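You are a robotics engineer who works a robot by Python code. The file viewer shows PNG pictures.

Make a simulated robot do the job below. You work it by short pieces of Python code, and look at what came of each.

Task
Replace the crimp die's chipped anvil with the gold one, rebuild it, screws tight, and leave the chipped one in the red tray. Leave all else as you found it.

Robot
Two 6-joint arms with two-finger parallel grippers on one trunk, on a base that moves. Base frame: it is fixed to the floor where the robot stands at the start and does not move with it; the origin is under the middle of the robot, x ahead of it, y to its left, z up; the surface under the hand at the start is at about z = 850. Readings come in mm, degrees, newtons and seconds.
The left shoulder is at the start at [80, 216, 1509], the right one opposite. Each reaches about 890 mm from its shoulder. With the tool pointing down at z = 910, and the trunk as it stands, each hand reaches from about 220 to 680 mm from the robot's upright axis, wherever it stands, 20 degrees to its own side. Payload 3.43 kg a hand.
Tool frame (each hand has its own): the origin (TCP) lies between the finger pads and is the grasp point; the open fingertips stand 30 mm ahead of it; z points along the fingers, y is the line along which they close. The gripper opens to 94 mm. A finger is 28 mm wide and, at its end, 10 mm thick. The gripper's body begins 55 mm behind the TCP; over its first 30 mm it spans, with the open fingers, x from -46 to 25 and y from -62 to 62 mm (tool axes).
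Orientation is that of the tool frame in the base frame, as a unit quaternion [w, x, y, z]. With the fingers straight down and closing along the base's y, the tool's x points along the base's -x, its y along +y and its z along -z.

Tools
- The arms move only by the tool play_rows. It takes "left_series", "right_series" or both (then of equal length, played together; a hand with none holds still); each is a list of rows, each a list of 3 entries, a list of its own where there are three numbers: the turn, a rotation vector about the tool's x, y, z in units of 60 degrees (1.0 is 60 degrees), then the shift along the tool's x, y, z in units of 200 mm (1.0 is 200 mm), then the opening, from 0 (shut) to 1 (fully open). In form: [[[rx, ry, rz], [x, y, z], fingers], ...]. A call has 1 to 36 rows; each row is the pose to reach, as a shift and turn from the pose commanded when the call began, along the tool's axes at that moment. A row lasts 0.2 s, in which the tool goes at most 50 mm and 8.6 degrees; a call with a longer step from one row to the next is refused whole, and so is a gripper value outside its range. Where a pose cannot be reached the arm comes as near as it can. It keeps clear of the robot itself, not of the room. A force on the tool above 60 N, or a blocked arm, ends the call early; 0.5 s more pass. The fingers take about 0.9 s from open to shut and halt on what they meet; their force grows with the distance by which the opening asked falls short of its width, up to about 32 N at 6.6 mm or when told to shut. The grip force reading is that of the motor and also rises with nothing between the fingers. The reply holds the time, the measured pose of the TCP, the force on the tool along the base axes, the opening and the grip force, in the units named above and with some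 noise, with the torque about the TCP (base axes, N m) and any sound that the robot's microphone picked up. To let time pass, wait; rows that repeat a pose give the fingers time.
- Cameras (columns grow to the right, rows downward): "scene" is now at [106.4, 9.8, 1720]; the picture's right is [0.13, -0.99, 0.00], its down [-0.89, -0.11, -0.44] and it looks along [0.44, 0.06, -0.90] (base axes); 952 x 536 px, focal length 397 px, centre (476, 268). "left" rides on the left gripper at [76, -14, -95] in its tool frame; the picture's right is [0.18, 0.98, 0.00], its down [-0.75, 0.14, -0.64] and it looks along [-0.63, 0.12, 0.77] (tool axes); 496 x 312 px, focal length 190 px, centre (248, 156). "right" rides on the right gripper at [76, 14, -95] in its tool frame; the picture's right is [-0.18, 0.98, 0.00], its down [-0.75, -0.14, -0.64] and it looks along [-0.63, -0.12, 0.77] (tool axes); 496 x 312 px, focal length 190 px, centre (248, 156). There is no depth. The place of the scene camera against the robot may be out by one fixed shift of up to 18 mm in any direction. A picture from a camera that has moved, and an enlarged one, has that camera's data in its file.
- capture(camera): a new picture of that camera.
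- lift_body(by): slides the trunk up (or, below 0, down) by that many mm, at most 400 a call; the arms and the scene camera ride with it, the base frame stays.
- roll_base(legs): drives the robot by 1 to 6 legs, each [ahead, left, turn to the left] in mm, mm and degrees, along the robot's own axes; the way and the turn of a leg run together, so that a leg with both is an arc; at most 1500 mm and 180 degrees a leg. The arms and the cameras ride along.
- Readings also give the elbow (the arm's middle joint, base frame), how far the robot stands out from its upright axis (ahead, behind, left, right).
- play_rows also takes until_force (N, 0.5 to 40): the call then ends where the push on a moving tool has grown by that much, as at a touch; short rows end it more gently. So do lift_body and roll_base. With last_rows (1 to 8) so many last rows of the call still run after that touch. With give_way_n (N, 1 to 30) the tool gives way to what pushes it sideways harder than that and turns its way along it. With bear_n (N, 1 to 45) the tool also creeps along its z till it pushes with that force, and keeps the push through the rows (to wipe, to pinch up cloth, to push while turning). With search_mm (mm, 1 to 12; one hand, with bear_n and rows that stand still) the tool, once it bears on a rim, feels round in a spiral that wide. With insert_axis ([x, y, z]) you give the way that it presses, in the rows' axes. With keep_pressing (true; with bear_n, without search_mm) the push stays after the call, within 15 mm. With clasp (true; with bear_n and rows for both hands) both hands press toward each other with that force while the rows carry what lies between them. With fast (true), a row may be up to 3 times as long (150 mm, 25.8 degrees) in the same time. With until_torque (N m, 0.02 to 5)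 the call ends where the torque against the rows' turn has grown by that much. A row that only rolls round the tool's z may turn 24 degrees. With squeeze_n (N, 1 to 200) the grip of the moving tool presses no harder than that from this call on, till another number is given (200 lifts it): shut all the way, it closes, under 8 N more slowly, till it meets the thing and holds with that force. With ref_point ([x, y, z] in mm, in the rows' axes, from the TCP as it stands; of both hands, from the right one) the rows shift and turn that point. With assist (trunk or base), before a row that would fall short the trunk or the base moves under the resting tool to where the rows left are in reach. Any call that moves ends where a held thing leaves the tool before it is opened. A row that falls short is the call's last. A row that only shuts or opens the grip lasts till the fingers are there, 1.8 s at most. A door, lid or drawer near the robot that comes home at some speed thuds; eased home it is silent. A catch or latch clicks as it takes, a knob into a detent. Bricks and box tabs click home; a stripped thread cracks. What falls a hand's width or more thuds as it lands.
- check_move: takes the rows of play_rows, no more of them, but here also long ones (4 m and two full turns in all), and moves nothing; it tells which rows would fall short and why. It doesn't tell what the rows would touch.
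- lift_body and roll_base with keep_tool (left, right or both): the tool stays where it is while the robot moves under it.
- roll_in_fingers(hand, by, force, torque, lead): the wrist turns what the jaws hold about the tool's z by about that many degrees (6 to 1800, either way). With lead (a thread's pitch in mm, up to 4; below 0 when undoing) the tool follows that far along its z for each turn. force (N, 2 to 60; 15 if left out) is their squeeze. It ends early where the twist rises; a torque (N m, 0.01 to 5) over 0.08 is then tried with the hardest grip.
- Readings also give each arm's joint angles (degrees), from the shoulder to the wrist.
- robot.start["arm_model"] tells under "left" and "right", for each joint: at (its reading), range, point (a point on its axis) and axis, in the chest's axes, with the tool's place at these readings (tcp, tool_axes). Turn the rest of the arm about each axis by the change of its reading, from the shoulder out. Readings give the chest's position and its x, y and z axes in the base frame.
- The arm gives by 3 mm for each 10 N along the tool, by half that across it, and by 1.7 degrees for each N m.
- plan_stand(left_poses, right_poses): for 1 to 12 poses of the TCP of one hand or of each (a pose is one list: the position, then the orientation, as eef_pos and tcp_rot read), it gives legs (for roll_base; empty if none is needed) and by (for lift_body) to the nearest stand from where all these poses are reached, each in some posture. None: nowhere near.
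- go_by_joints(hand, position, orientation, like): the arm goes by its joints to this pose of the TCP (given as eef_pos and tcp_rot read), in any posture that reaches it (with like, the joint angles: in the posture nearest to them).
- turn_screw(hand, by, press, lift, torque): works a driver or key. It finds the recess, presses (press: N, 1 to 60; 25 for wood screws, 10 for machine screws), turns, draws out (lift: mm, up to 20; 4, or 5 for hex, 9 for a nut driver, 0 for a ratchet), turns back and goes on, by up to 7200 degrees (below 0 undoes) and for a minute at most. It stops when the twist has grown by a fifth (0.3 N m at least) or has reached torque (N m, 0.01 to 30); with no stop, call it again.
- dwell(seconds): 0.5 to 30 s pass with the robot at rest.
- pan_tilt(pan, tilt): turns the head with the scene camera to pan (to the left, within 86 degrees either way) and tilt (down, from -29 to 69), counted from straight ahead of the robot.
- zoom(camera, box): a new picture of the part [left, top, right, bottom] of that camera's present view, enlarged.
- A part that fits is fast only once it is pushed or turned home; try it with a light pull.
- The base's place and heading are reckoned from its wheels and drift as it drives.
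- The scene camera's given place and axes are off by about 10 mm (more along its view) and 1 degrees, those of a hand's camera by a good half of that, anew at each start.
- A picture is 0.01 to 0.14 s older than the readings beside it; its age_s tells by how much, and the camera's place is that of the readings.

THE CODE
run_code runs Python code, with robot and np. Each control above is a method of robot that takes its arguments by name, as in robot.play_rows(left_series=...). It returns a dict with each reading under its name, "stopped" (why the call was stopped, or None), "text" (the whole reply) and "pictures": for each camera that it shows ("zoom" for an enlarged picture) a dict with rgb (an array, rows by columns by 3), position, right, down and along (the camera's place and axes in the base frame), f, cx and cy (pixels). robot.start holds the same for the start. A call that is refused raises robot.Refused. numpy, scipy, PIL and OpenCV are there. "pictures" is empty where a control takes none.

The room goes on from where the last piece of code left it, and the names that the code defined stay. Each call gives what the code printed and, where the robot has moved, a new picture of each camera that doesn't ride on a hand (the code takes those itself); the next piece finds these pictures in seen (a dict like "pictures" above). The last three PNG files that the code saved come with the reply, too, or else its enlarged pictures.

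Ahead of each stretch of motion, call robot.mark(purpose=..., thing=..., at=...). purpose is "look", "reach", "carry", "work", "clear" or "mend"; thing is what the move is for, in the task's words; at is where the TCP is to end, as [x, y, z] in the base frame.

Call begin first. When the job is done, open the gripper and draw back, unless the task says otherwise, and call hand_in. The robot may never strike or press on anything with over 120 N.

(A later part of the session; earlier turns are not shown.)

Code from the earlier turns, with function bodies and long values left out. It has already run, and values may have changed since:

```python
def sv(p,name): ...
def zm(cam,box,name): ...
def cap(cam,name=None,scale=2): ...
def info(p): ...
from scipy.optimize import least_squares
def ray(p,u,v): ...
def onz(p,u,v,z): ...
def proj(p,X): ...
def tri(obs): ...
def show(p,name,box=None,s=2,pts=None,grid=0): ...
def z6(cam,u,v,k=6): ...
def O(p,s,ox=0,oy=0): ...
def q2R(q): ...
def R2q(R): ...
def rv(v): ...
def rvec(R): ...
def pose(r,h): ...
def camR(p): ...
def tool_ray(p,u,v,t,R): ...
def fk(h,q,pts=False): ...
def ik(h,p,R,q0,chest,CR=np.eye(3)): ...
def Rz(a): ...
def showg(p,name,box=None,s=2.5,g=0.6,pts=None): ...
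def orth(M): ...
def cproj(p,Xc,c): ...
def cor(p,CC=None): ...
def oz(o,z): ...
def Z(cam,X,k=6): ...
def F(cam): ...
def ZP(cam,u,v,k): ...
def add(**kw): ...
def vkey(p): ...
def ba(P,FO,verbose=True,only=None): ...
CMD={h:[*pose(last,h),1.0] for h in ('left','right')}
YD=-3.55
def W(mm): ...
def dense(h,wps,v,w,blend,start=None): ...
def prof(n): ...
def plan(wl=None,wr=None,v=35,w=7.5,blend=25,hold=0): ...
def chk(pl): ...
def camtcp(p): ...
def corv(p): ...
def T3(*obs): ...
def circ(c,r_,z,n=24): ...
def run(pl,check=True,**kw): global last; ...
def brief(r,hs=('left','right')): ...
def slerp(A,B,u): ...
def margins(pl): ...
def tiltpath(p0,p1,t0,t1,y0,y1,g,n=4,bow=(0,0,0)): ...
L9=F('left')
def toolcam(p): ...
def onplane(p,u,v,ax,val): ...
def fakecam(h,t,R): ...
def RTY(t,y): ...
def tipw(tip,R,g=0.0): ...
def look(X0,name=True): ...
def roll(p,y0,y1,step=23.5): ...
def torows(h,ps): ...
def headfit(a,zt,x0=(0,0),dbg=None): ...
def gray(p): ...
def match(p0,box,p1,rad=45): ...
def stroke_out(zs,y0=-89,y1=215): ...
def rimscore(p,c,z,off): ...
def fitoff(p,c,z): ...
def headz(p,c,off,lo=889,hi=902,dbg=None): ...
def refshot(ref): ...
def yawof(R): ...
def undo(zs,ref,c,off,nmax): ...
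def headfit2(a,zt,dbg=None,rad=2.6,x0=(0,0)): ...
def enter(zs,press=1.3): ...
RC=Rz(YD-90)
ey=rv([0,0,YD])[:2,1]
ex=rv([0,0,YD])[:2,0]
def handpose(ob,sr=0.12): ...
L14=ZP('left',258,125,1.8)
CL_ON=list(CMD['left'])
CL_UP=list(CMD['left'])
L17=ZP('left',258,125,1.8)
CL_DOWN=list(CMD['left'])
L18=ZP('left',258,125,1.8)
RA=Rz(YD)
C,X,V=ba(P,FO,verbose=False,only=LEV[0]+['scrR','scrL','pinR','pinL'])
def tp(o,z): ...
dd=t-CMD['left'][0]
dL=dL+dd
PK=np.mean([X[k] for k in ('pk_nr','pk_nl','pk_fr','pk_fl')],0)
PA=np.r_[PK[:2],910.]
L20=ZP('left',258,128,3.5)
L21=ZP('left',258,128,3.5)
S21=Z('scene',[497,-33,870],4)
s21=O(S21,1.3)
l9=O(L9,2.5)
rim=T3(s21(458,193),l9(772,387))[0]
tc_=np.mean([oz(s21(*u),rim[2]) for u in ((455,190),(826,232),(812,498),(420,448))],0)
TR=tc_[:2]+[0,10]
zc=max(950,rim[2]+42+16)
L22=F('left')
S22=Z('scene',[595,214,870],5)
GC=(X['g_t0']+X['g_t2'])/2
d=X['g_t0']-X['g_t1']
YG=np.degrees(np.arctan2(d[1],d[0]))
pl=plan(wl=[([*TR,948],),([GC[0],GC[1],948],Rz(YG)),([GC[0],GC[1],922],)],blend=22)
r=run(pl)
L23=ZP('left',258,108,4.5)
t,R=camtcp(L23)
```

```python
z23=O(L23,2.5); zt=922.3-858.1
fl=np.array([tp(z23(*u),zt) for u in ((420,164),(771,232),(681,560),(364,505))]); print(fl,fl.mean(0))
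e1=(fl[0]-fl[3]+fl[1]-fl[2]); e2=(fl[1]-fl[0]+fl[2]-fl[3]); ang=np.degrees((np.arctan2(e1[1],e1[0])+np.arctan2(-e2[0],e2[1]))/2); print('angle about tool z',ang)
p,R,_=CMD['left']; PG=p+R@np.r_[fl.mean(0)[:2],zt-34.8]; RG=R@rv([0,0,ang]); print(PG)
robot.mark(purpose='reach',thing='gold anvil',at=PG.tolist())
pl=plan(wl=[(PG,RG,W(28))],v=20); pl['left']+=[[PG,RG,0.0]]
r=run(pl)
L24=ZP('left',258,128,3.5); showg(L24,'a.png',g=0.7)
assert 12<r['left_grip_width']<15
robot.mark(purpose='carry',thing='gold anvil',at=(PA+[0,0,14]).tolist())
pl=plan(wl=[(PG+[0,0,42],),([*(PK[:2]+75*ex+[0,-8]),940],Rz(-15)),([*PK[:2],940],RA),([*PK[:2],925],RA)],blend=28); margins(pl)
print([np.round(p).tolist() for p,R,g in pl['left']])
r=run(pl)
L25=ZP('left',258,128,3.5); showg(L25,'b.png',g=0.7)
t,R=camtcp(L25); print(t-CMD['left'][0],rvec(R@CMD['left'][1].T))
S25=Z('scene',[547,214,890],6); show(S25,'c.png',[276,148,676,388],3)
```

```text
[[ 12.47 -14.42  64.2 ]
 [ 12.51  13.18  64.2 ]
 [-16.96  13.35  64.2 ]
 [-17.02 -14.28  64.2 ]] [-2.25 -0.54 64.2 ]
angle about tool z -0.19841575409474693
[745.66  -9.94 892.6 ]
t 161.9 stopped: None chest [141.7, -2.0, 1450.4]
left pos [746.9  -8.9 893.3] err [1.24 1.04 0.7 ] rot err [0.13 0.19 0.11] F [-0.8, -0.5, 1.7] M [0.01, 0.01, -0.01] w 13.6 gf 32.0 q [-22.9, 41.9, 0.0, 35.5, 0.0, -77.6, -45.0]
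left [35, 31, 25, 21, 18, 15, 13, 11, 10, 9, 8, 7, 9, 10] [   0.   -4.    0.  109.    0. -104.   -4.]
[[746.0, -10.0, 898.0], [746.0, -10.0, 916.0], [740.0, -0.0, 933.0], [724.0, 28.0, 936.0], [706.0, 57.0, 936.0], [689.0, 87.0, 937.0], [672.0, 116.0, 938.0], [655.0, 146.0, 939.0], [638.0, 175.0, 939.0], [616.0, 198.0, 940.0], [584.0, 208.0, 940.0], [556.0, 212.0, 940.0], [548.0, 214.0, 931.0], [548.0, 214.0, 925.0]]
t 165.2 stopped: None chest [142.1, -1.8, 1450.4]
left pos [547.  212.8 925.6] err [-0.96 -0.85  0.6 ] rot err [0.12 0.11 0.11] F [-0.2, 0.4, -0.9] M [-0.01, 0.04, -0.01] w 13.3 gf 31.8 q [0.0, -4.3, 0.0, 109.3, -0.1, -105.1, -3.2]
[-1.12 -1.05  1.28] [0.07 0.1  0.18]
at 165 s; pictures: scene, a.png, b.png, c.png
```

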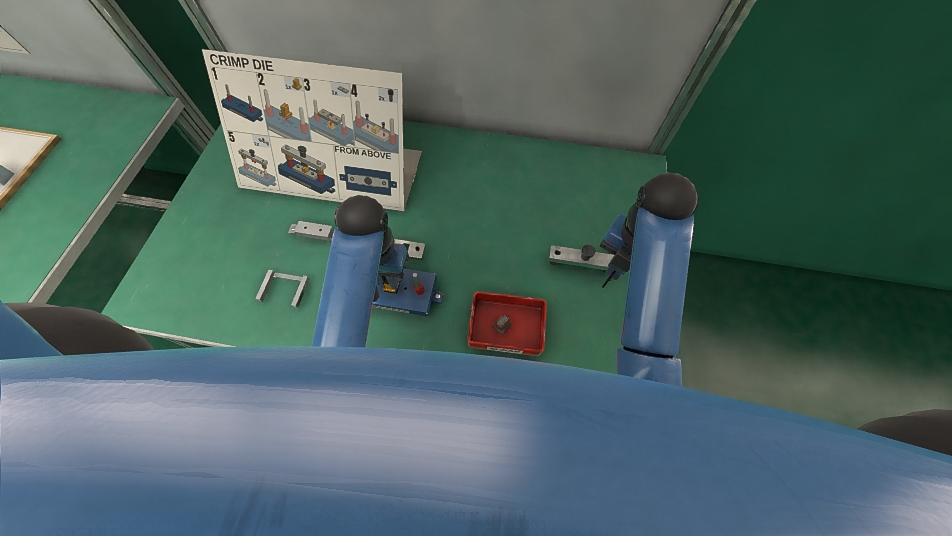

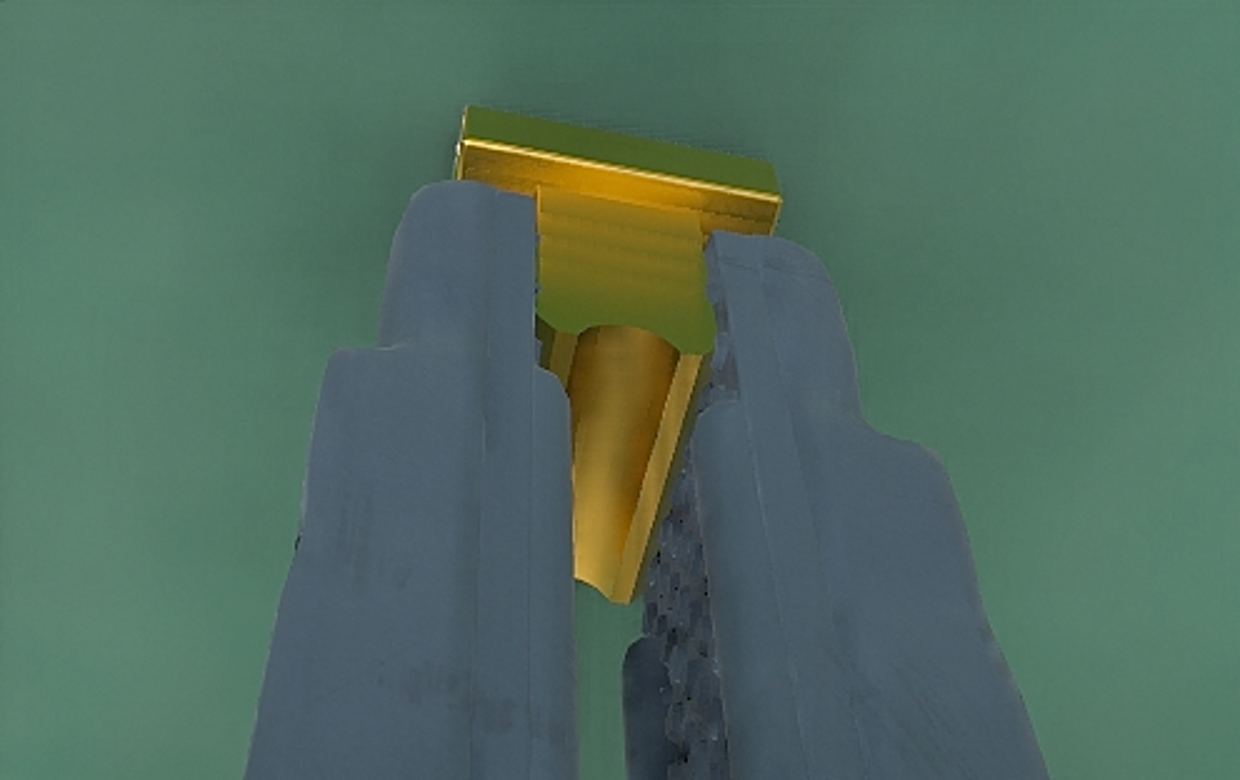

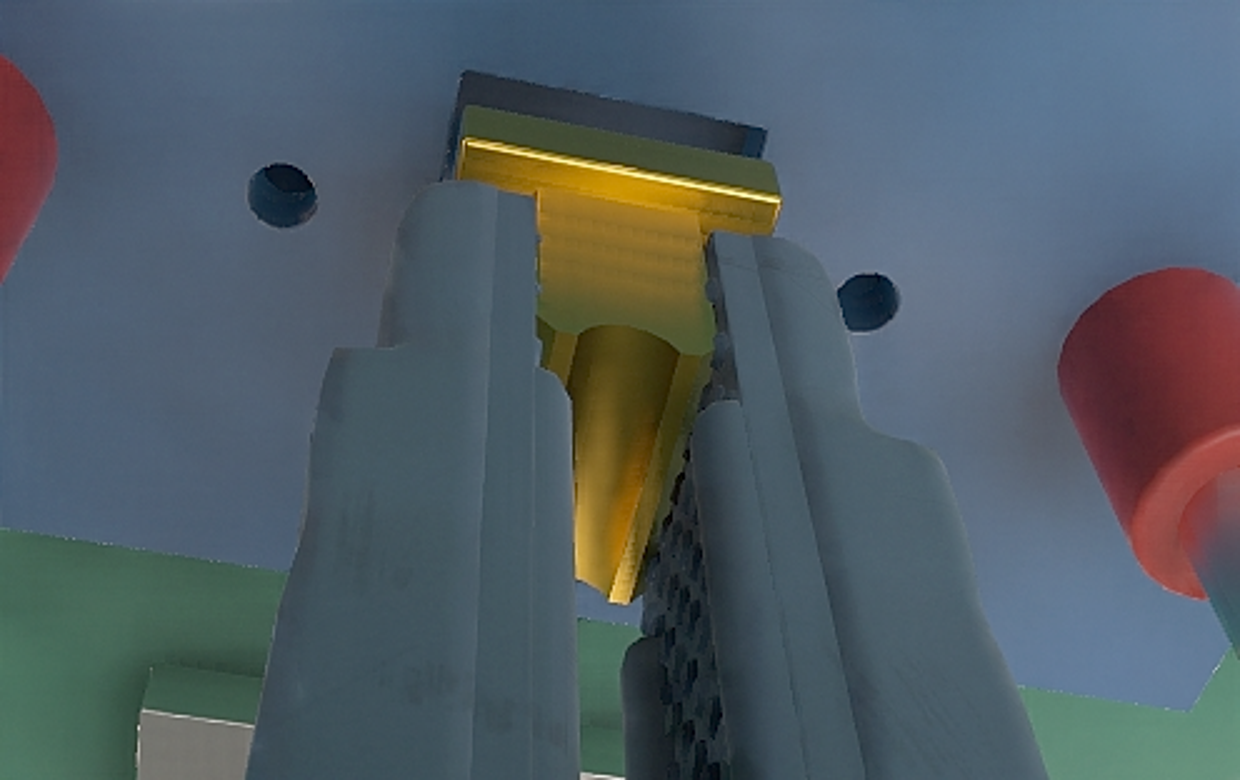

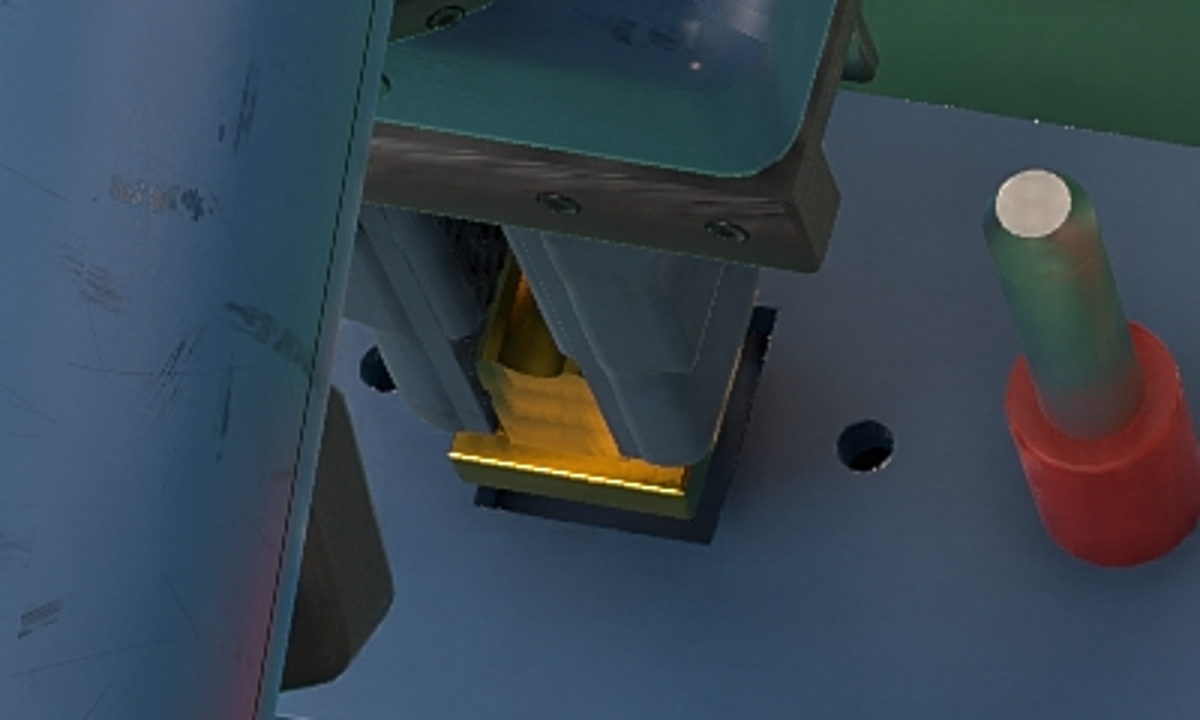

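```python
z25=O(L25,2.5); z20=O(L20,2.5); z21=O(L21,2.5)
def pocket(o,hR,hL,cR,cL):
    zz=np.arange(25,80,0.05); z=zz[np.argmin([abs(np.linalg.norm(tp(o(*hR),z)-tp(o(*hL),z))-58.0) for z in zz])]
    A=np.array([tp(o(*u),z) for u in (hR,hL,cR,cL)]); e=A[1]-A[0]
    print('z',round(z,2),'holes mid',A[:2].mean(0)[:2],'edge mid',A[2:].mean(0)[:2],'edge len',np.linalg.norm(A[2]-A[3]).round(2),'angle',np.degrees(np.arctan2(-e[0],e[1])).round(2)); return z,A
pocket(z20,(269,267),(899,379),(461,133),(798,195)); pocket(z21,(297,170),(868,275),(473,46),(774,102))
z,A=pocket(z25,(282,196),(867,302),(462,69),(769,128))
for o,u1,u2 in ((z20,(463,143),(782,204)),(z25,(463,140),(782,200))):
    B=np.array([tp(o(*u1),35),tp(o(*u2),35)]); e=B[1]-B[0]; print(B.mean(0),np.linalg.norm(e),np.degrees(np.arctan2(-e[0],e[1])))
```

```text
z 34.95 holes mid [0.04 0.3 ] edge mid [15.5   0.38] edge len 29.06 angle 0.11
z 55.15 holes mid [0.06 0.49] edge mid [15.44  0.64] edge len 28.81 angle 0.03
z 49.95 holes mid [-0.36 -0.31] edge mid [15.01 -0.2 ] edge len 28.7 angle -0.01
[14.54 -0.01 35.  ] 27.661756559136503 0.2092828683552778
[14.84 -0.08 35.  ] 27.60028820270684 0.014189744346493645
at 165 s; pictures: none, as the robot has not moved
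```

```python
p,R,_=CMD['left']; p1=p+R@[-0.4,-0.2,0]
robot.mark(purpose='carry',thing='gold anvil',at=(p1+[0,0,-15]).tolist())
r=run(plan(wl=[(p1+[0,0,-3],),(p1+[0,0,-19],)],v=2.5,blend=1),until_force=5)
L26=ZP('left',258,128,3.5); showg(L26,'b.png',g=0.7)
```

```text
on line left [548.35 213.43 910.28]
t 167.7 stopped: stopped in row 10 (left hand): the force on the tool changed by as much as was asked; the commanded pose now lies on the row's line, as far along as the tool got chest [142.4, -1.7, 1450.3]
left pos [547.6 211.8 910.1] err [-0.75 -1.63 -0.18] rot err [0.12 0.11 0.11] F [0.1, -0.7, -1.2] M [-0.01, 0.0, 0.01] w 13.3 gf 32.1 q [0.0, -4.5, 0.0, 106.6, 0.0, -102.3, -3.3]
at 168 s; pictures: scene, b.png
```

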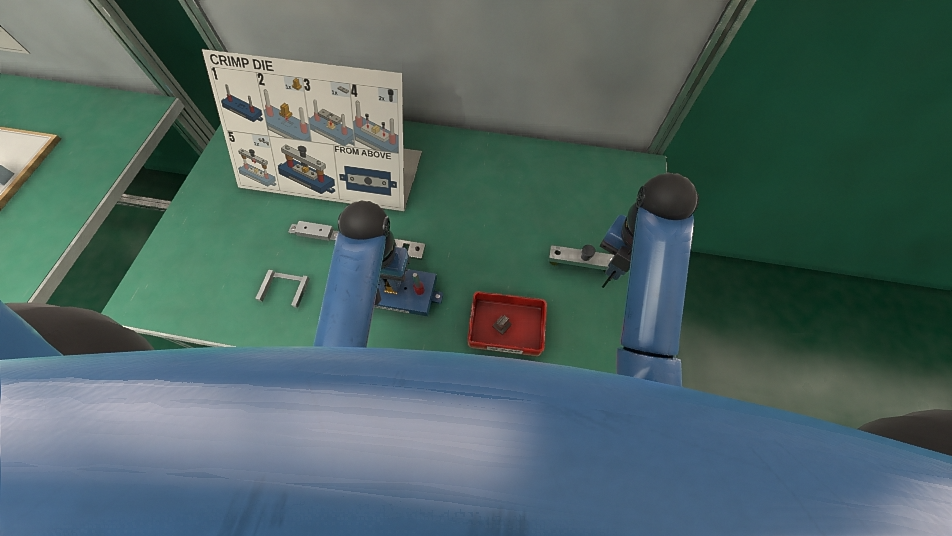

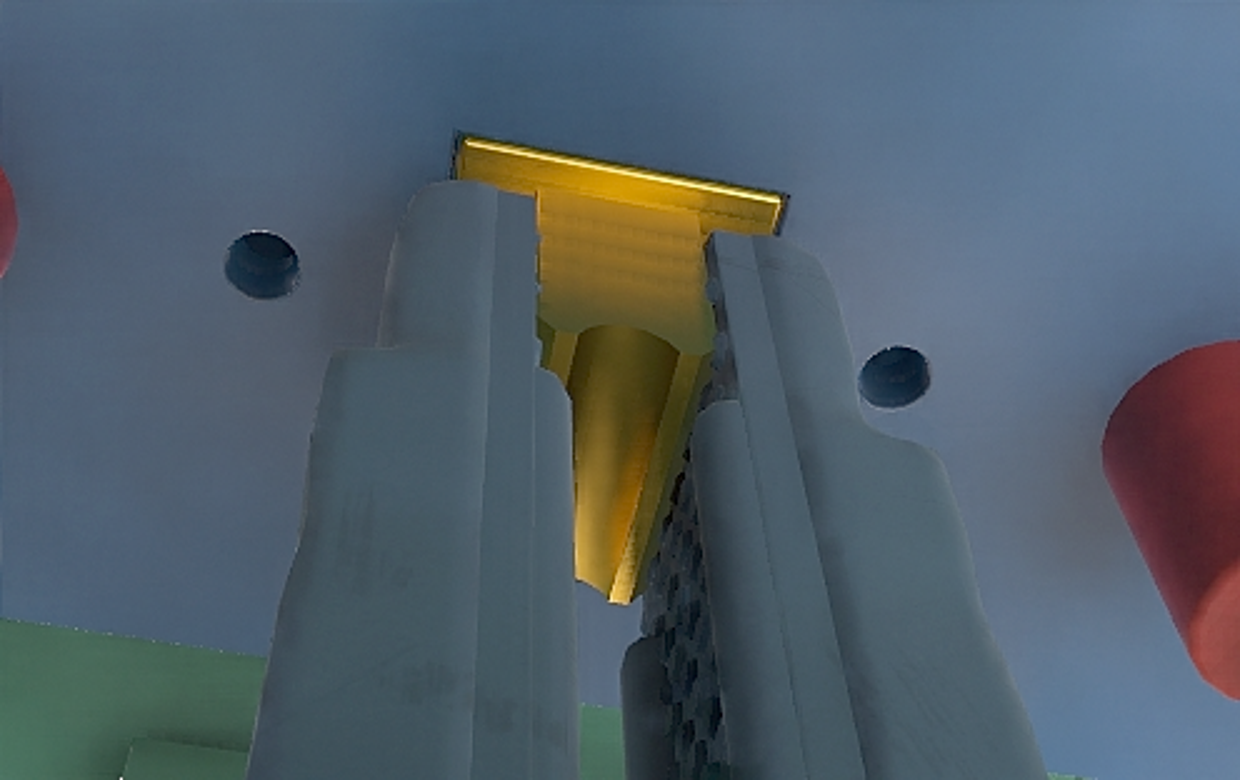

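```python
p=CMD['left'][0]+[0,0,-0.6]
robot.mark(purpose='clear',thing='gold anvil',at=[p[0],p[1],944])
r=run({'left':[[p,RA,W(30)]]})
pc=CL_DOWN[0]; print(pc)
robot.mark(purpose='reach',thing='clamp plate',at=(pc+[0,0,22]).tolist())
pl=plan(wl=[([p[0],p[1],944],RA,W(34)),([*(p[:2]+50*ex),942],Rz(YD-40),W(54)),([pc[0],pc[1],920],RC),(pc+[0,0,22],RC)],blend=15); margins(pl)
r=run(pl)
L27=ZP('left',258,125,1.8); showg(L27,'b.png',g=0.8); showg(L18,'a.png',g=0.8)
S27=Z('scene',[547,214,890],6); show(S27,'c.png',[276,148,676,388],3)
```

```text
t 168.5 stopped: None chest [141.9, -1.9, 1450.4]
left pos [547.7 211.7 910. ] err [-0.65 -1.73  0.32] rot err [0.12 0.11 0.11] F [-0.2, -0.1, 0.1] M [0.0, 0.04, 0.01] w 30.0 gf 0.0 q [0.0, -4.4, 0.0, 106.5, 0.0, -102.2, -3.3]
[650.87 207.2  880.14]
left [12, 9, 7, 7, 7, 7, 8, 8, 9, 9, 10, 11, 12, 13, 14, 16, 17] [ -1.  12.   0.  86.   0. -97. -93.]
t 172.4 stopped: None chest [142.0, -1.9, 1450.4]
left pos [650.3 206.  902.7] err [-0.57 -1.2   0.56] rot err [0.08 0.08 0.47] F [-0.2, 0.3, -0.5] M [0.01, 0.03, 0.02] w 54.3 gf 0.1 q [-0.8, 11.7, 0.0, 86.0, -0.1, -97.8, -92.2]
at 172 s; pictures: scene, b.png, a.png, c.png
```

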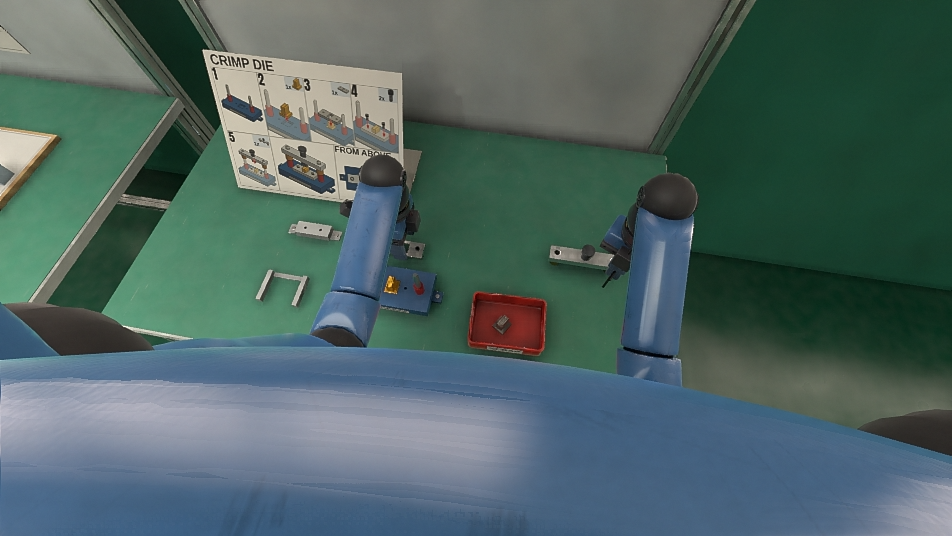

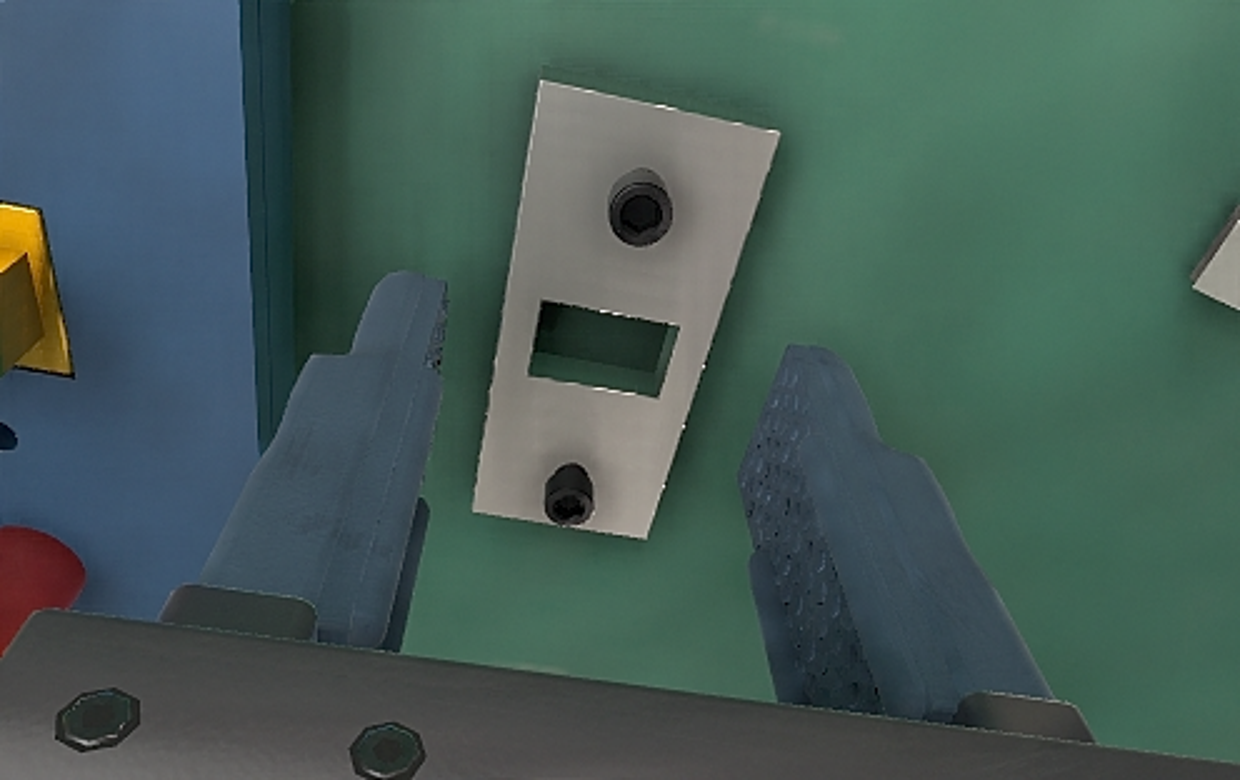

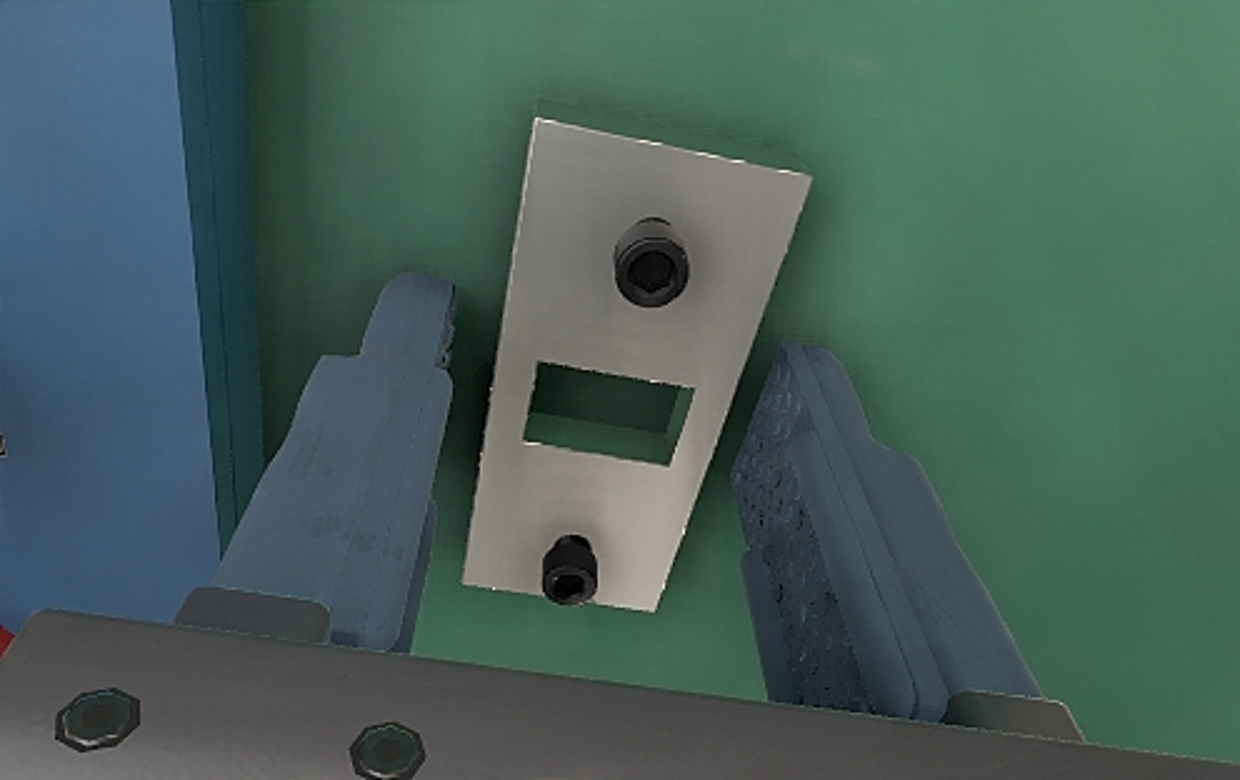

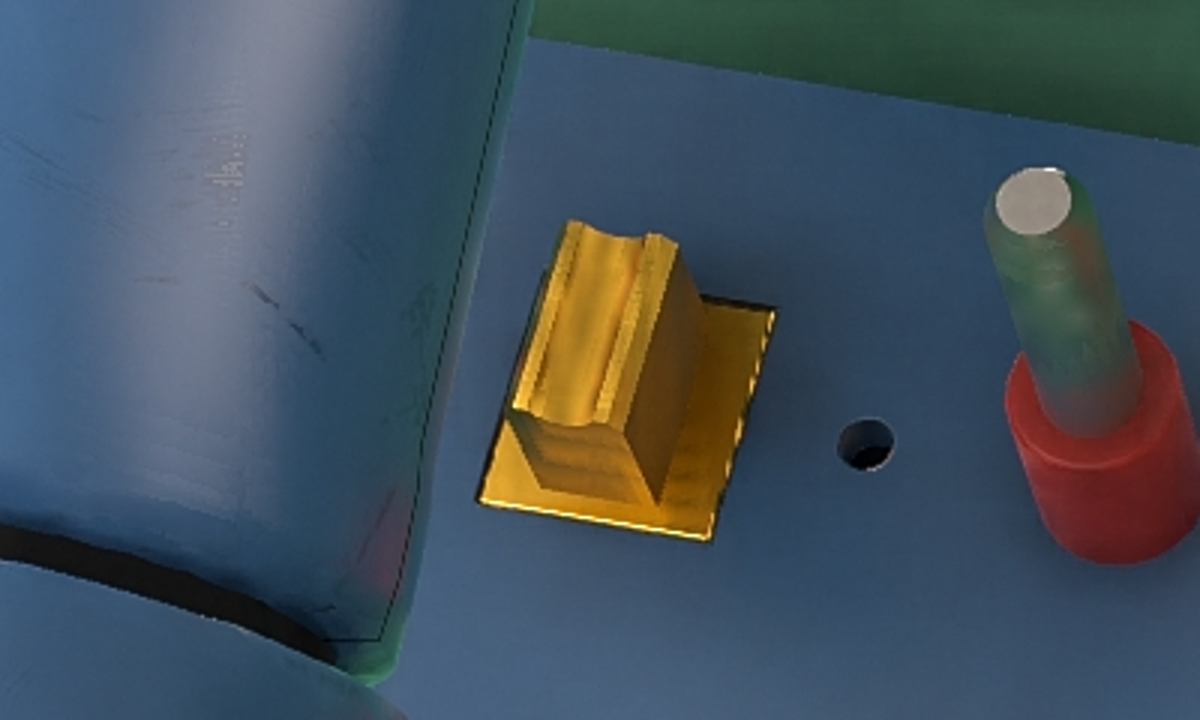

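```python
def platefit(obs,model):
    """x,y,z,angle(about tool z) of a level part in the tool frame"""
    def res(x): return np.concatenate([proj(toolcam(o[0]),rv([0,0,x[3]])@np.array(m,float)+x[:3])-[o[1],o[2]] for o,m in zip(obs,model)])
    s=least_squares(res,[0,0,30,0]); print('fit',s.x,'res',np.abs(s.fun).max().round(2)); return s.x
PM=[(42,-19,0),(42,19,0),(-42,19,0),(-42,-19,0)]
l27=O(L27,2.5); l18=O(L18,2.5); l17=O(L17,2.5); l14=O(L14,2.5)
f27=platefit([l27(540,79),l27(781,131),l27(647,540),l27(472,513)],PM)
f18=platefit([l18(535,117),l18(812,176),l18(655,612),l18(462,585)],PM)
f17=platefit([l17(532,117),l17(809,175),l17(654,610)],PM)
f14=platefit([l14(525,114),l14(649,610),l14(456,583)],[PM[0],PM[2],PM[3]])
p,R,_=CMD['left']; pg=p+R@np.r_[f27[0]-f17[0],f27[1]-f17[1],f27[2]-f17[2]]; print(pg)
assert np.linalg.norm(pg-pc)<3
robot.mark(purpose='reach',thing='clamp plate',at=pg.tolist())
pl=plan(wl=[(pg,RC,W(50))],v=15); pl['left']+=[[pg,RC,0.0]]
r=run(pl)
pu=np.array([548.3,213.4,938.5])
robot.mark(purpose='carry',thing='clamp plate with its screws',at=pu.tolist())
pl=plan(wl=[([pg[0],pg[1],918],),([*(pu[:2]+75*ex),942],),([pu[0],pu[1],942],),(pu,)],v=25,blend=20)
r=run(pl)
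L28=ZP('left',258,112,1.5); showg(L28,'b.png',g=0.8,pts=[proj(cor(L28),X[k]) for k in ('pinL','holeR','base_tfr')])
t,R=camtcp(L28); print(t-CMD['left'][0],rvec(R@CMD['left'][1].T))
L28z=ZP('left',256,128,6); showg(L28z,'a.png',g=0.7)
S28=Z('scene',[547,214,890],6); show(S28,'c.png',[276,148,676,388],3)
```

```text
fit [-0.49  0.18 42.49  0.13] res 0.57
fit [-0.27  0.32 20.5   0.09] res 0.65
fit [-0.45  0.09 21.29  0.01] res 0.35
fit [-0.1  -0.84 20.45  0.14] res 0.26
[650.96 207.16 880.94]
t 174.1 stopped: None chest [141.7, -1.9, 1450.4]
left pos [651.2 207.2 880.4] err [ 0.24  0.04 -0.54] rot err [0.01 0.32 0.47] F [-0.3, -1.1, 1.2] M [0.1, -0.02, -0.01] w 37.9 gf 31.7 q [-0.8, 11.9, 0.0, 82.0, -0.1, -94.1, -92.3]
t 176.7 stopped: None chest [142.2, -1.8, 1450.4]
left pos [550.  212.9 937.8] err [ 1.7 -0.5 -0.7] rot err [0.09 0.24 0.47] F [0.3, 0.3, -1.7] M [-0.01, 0.0, -0.03] w 37.9 gf 31.7 q [0.1, -3.7, 0.0, 110.9, -0.1, -107.5, -93.1]
[ 0.62  0.23 -0.5 ] [0.12 0.23 0.35]
at 177 s; pictures: scene, b.png, a.png, c.png
```

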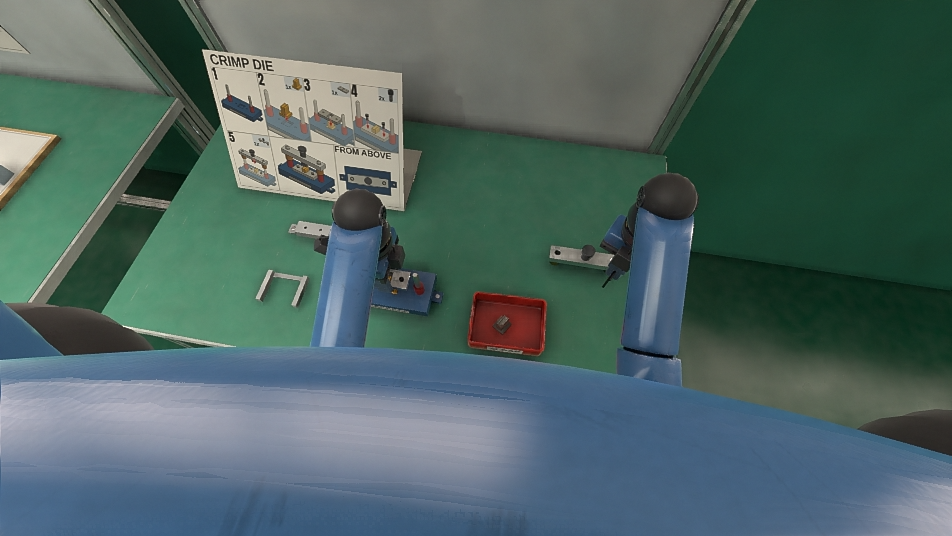

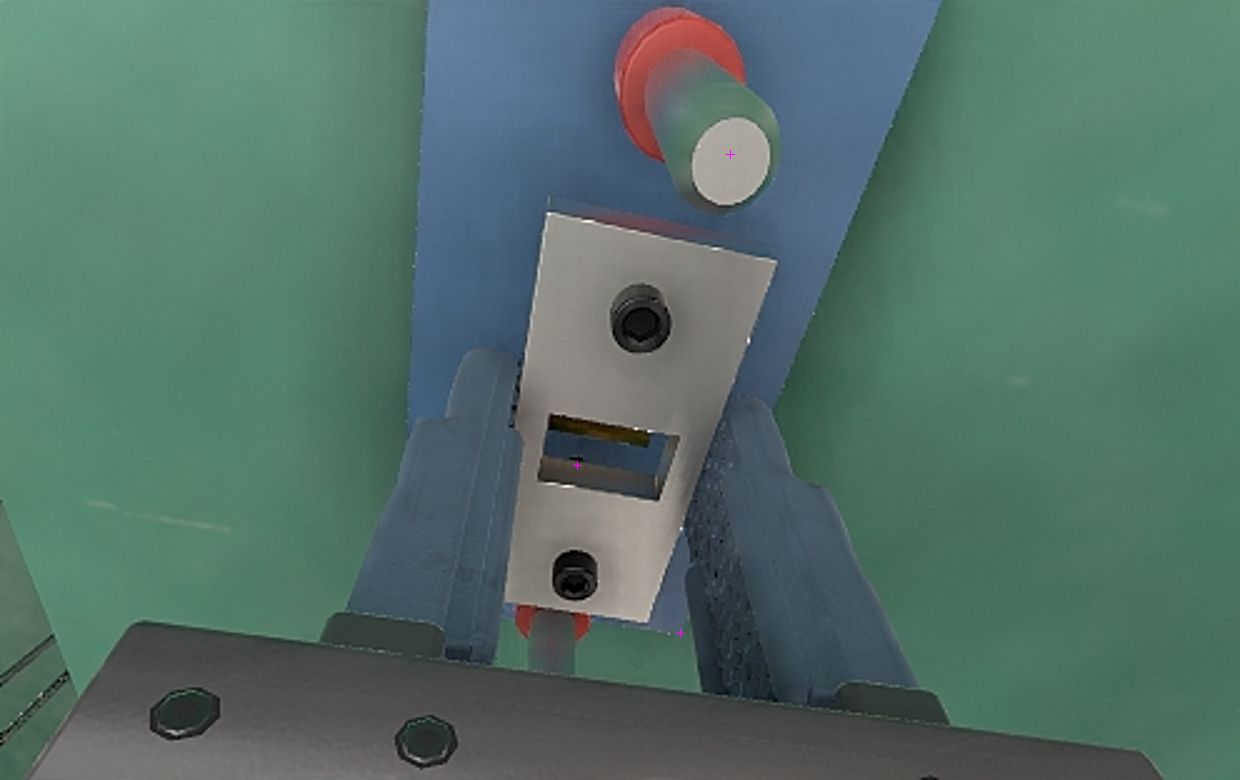

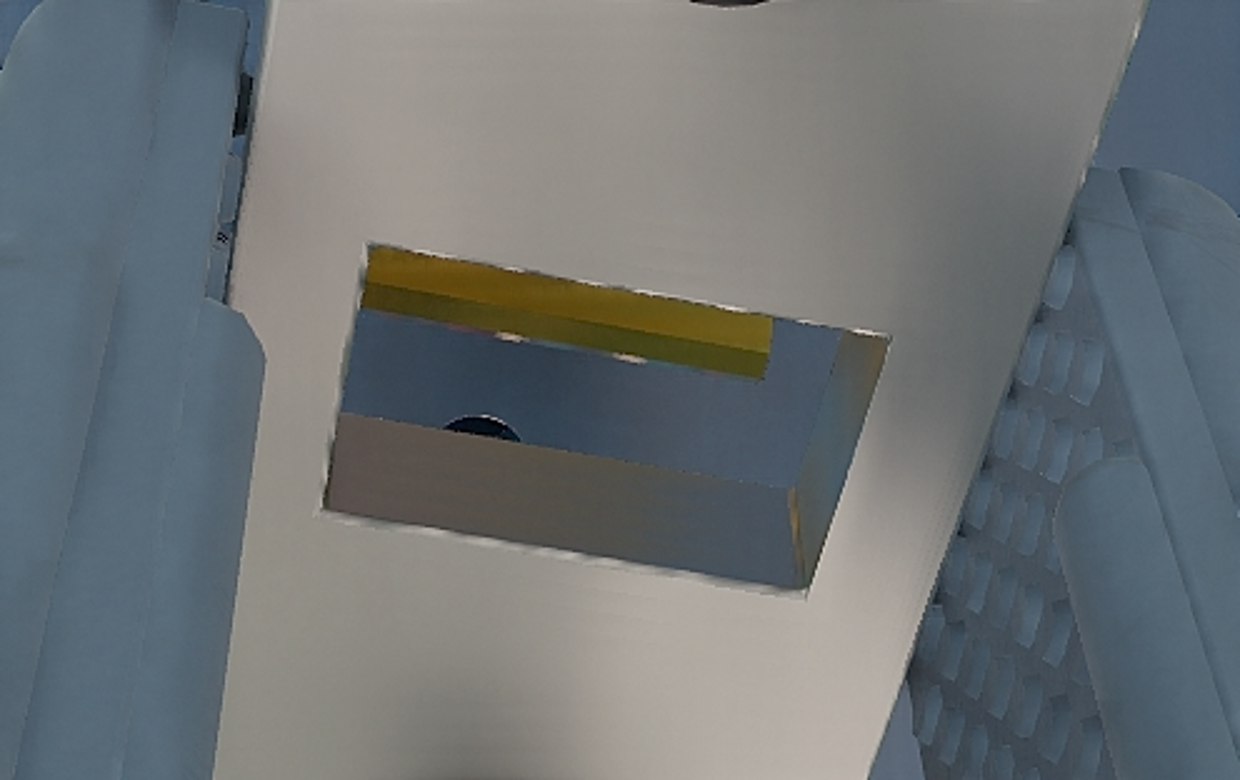

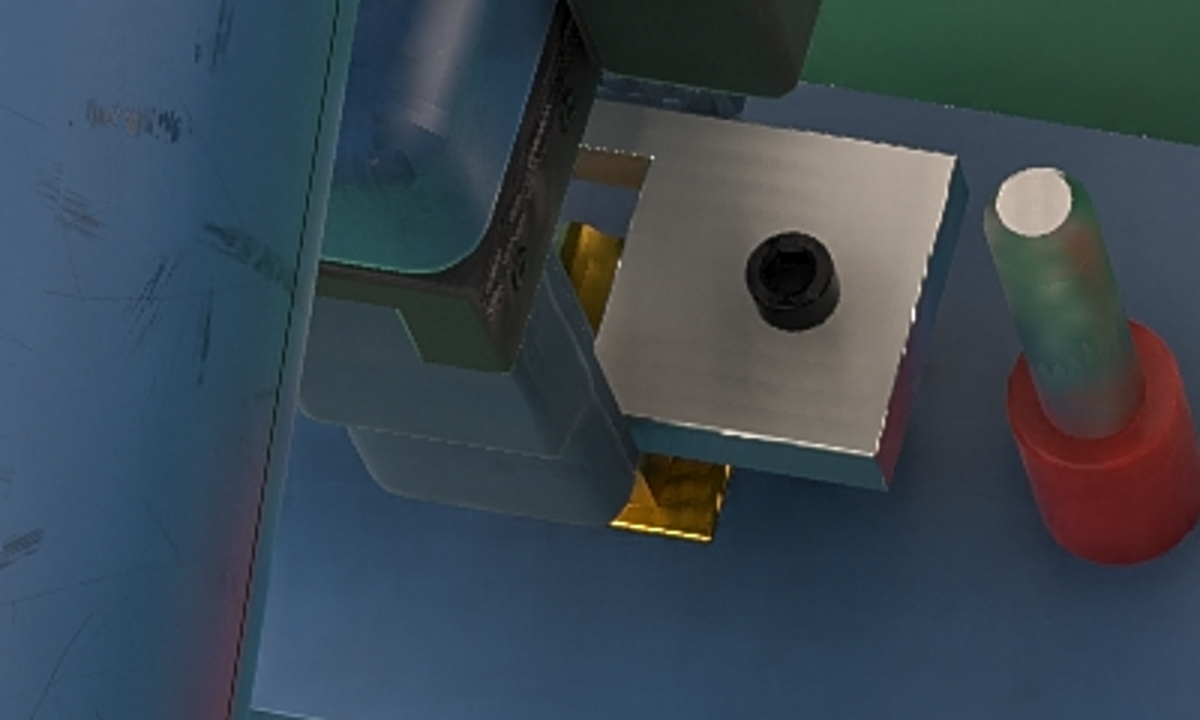

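```python
l28=O(L28,2.5); z28=O(L28z,2.5)
f28=platefit([l28(546,211),l28(777,260),l28(649,622),l28(505,602)],PM[:3]+[(-42,-19,0)]) if False else platefit([l28(546,211),l28(777,260),l28(649,622)],PM)
e3=np.r_[ey,0]
t,R=handpose([('pinL',l28(731,161)),('base_tfr',l28(683,635)),(X['holeR']+2.95*e3,z28(488,415))])
print('plate centre',t+R@f28[:3],'pocket',PK,'yaw',yawof(R)+90-f28[3])
win=np.array([tp(z28(*u),f28[2]) for u in ((365,240),(893,335),(808,599),(316,514))]); print('window',win,win.mean(0))
zsh=X['pk_nr'][2]+(X['g_s1'][2]-X['g_t1'][2])-0.2; print('anvil shoulder corner',tp(z28(763,381),t[2]-zsh),zsh)
s28=O(S28,3,276,148); s27=O(S27,3,276,148); zp=t[2]-f28[2]
print('scene: plate corners',oz(s28(873,455),zp),oz(s28(957,156),zp),'orig',X['clamp_tnr'],X['clamp_tfr'],'pin',oz(s28(1034,201),X['pinR'][2])-X['pinR'])
```

```text
fit [-0.5   0.09 21.32 -0.08] res 0.33
pnp [548.74 214.1  938.53] vs cmd [0.44 0.7  0.03] vs reading [-0.18  0.47  0.53] rot vs cmd [0.05 0.21 0.37] res 1.3
plate centre [548.72 213.62 917.21] pocket [547.96 213.65 875.46] yaw -3.0948706612185815
window [[  7.22 -12.84  21.32]
 [  7.11  12.7   21.32]
 [ -8.63  12.73  21.32]
 [ -8.37 -12.78  21.32]] [-0.67 -0.05 21.32]
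anvil shoulder corner [-7.64 11.42 40.58] 897.9423705890252
scene: plate corners [527.77 173.89 917.21] [565.17 171.51 917.21] orig [526.39 173.03 885.32] [564.16 170.74 885.4 ] pin [0.09 0.07 0.  ]
at 177 s; pictures: none, as the robot has not moved
```

```python
p,R0c,_=CMD['left']; RC2=rv([0,-0.15,-0.4])@R0c; p1=p+R0c@[0,-0.7,0]
robot.mark(purpose='carry',thing='clamp plate with its screws',at=[p1[0],p1[1],906.5])
r=run(plan(wl=[(p1+[0,0,-3],RC2),([p1[0],p1[1],913.5],)],v=3.5,blend=1),until_force=5)
L29=ZP('left',258,125,1.8); showg(L29,'b.png',g=0.8)
L29z=ZP('left',256,128,6); showg(L29z,'a.png',g=0.7)
S29=Z('scene',[547,214,890],6); show(S29,'c.png',[276,148,676,388],3)
```

```text
t 179.1 stopped: None chest [142.1, -1.8, 1450.4]
left pos [547.2 213.5 912.5] err [-0.4   0.06 -1.  ] rot err [ 0.16 -0.02  0.22] F [-0.6, -0.7, -2.2] M [-0.01, 0.03, 0.0] w 37.9 gf 32.0 q [-0.1, -4.7, 0.0, 107.4, -0.2, -102.5, -93.4]
at 179 s; pictures: scene, b.png, a.png, c.png
```

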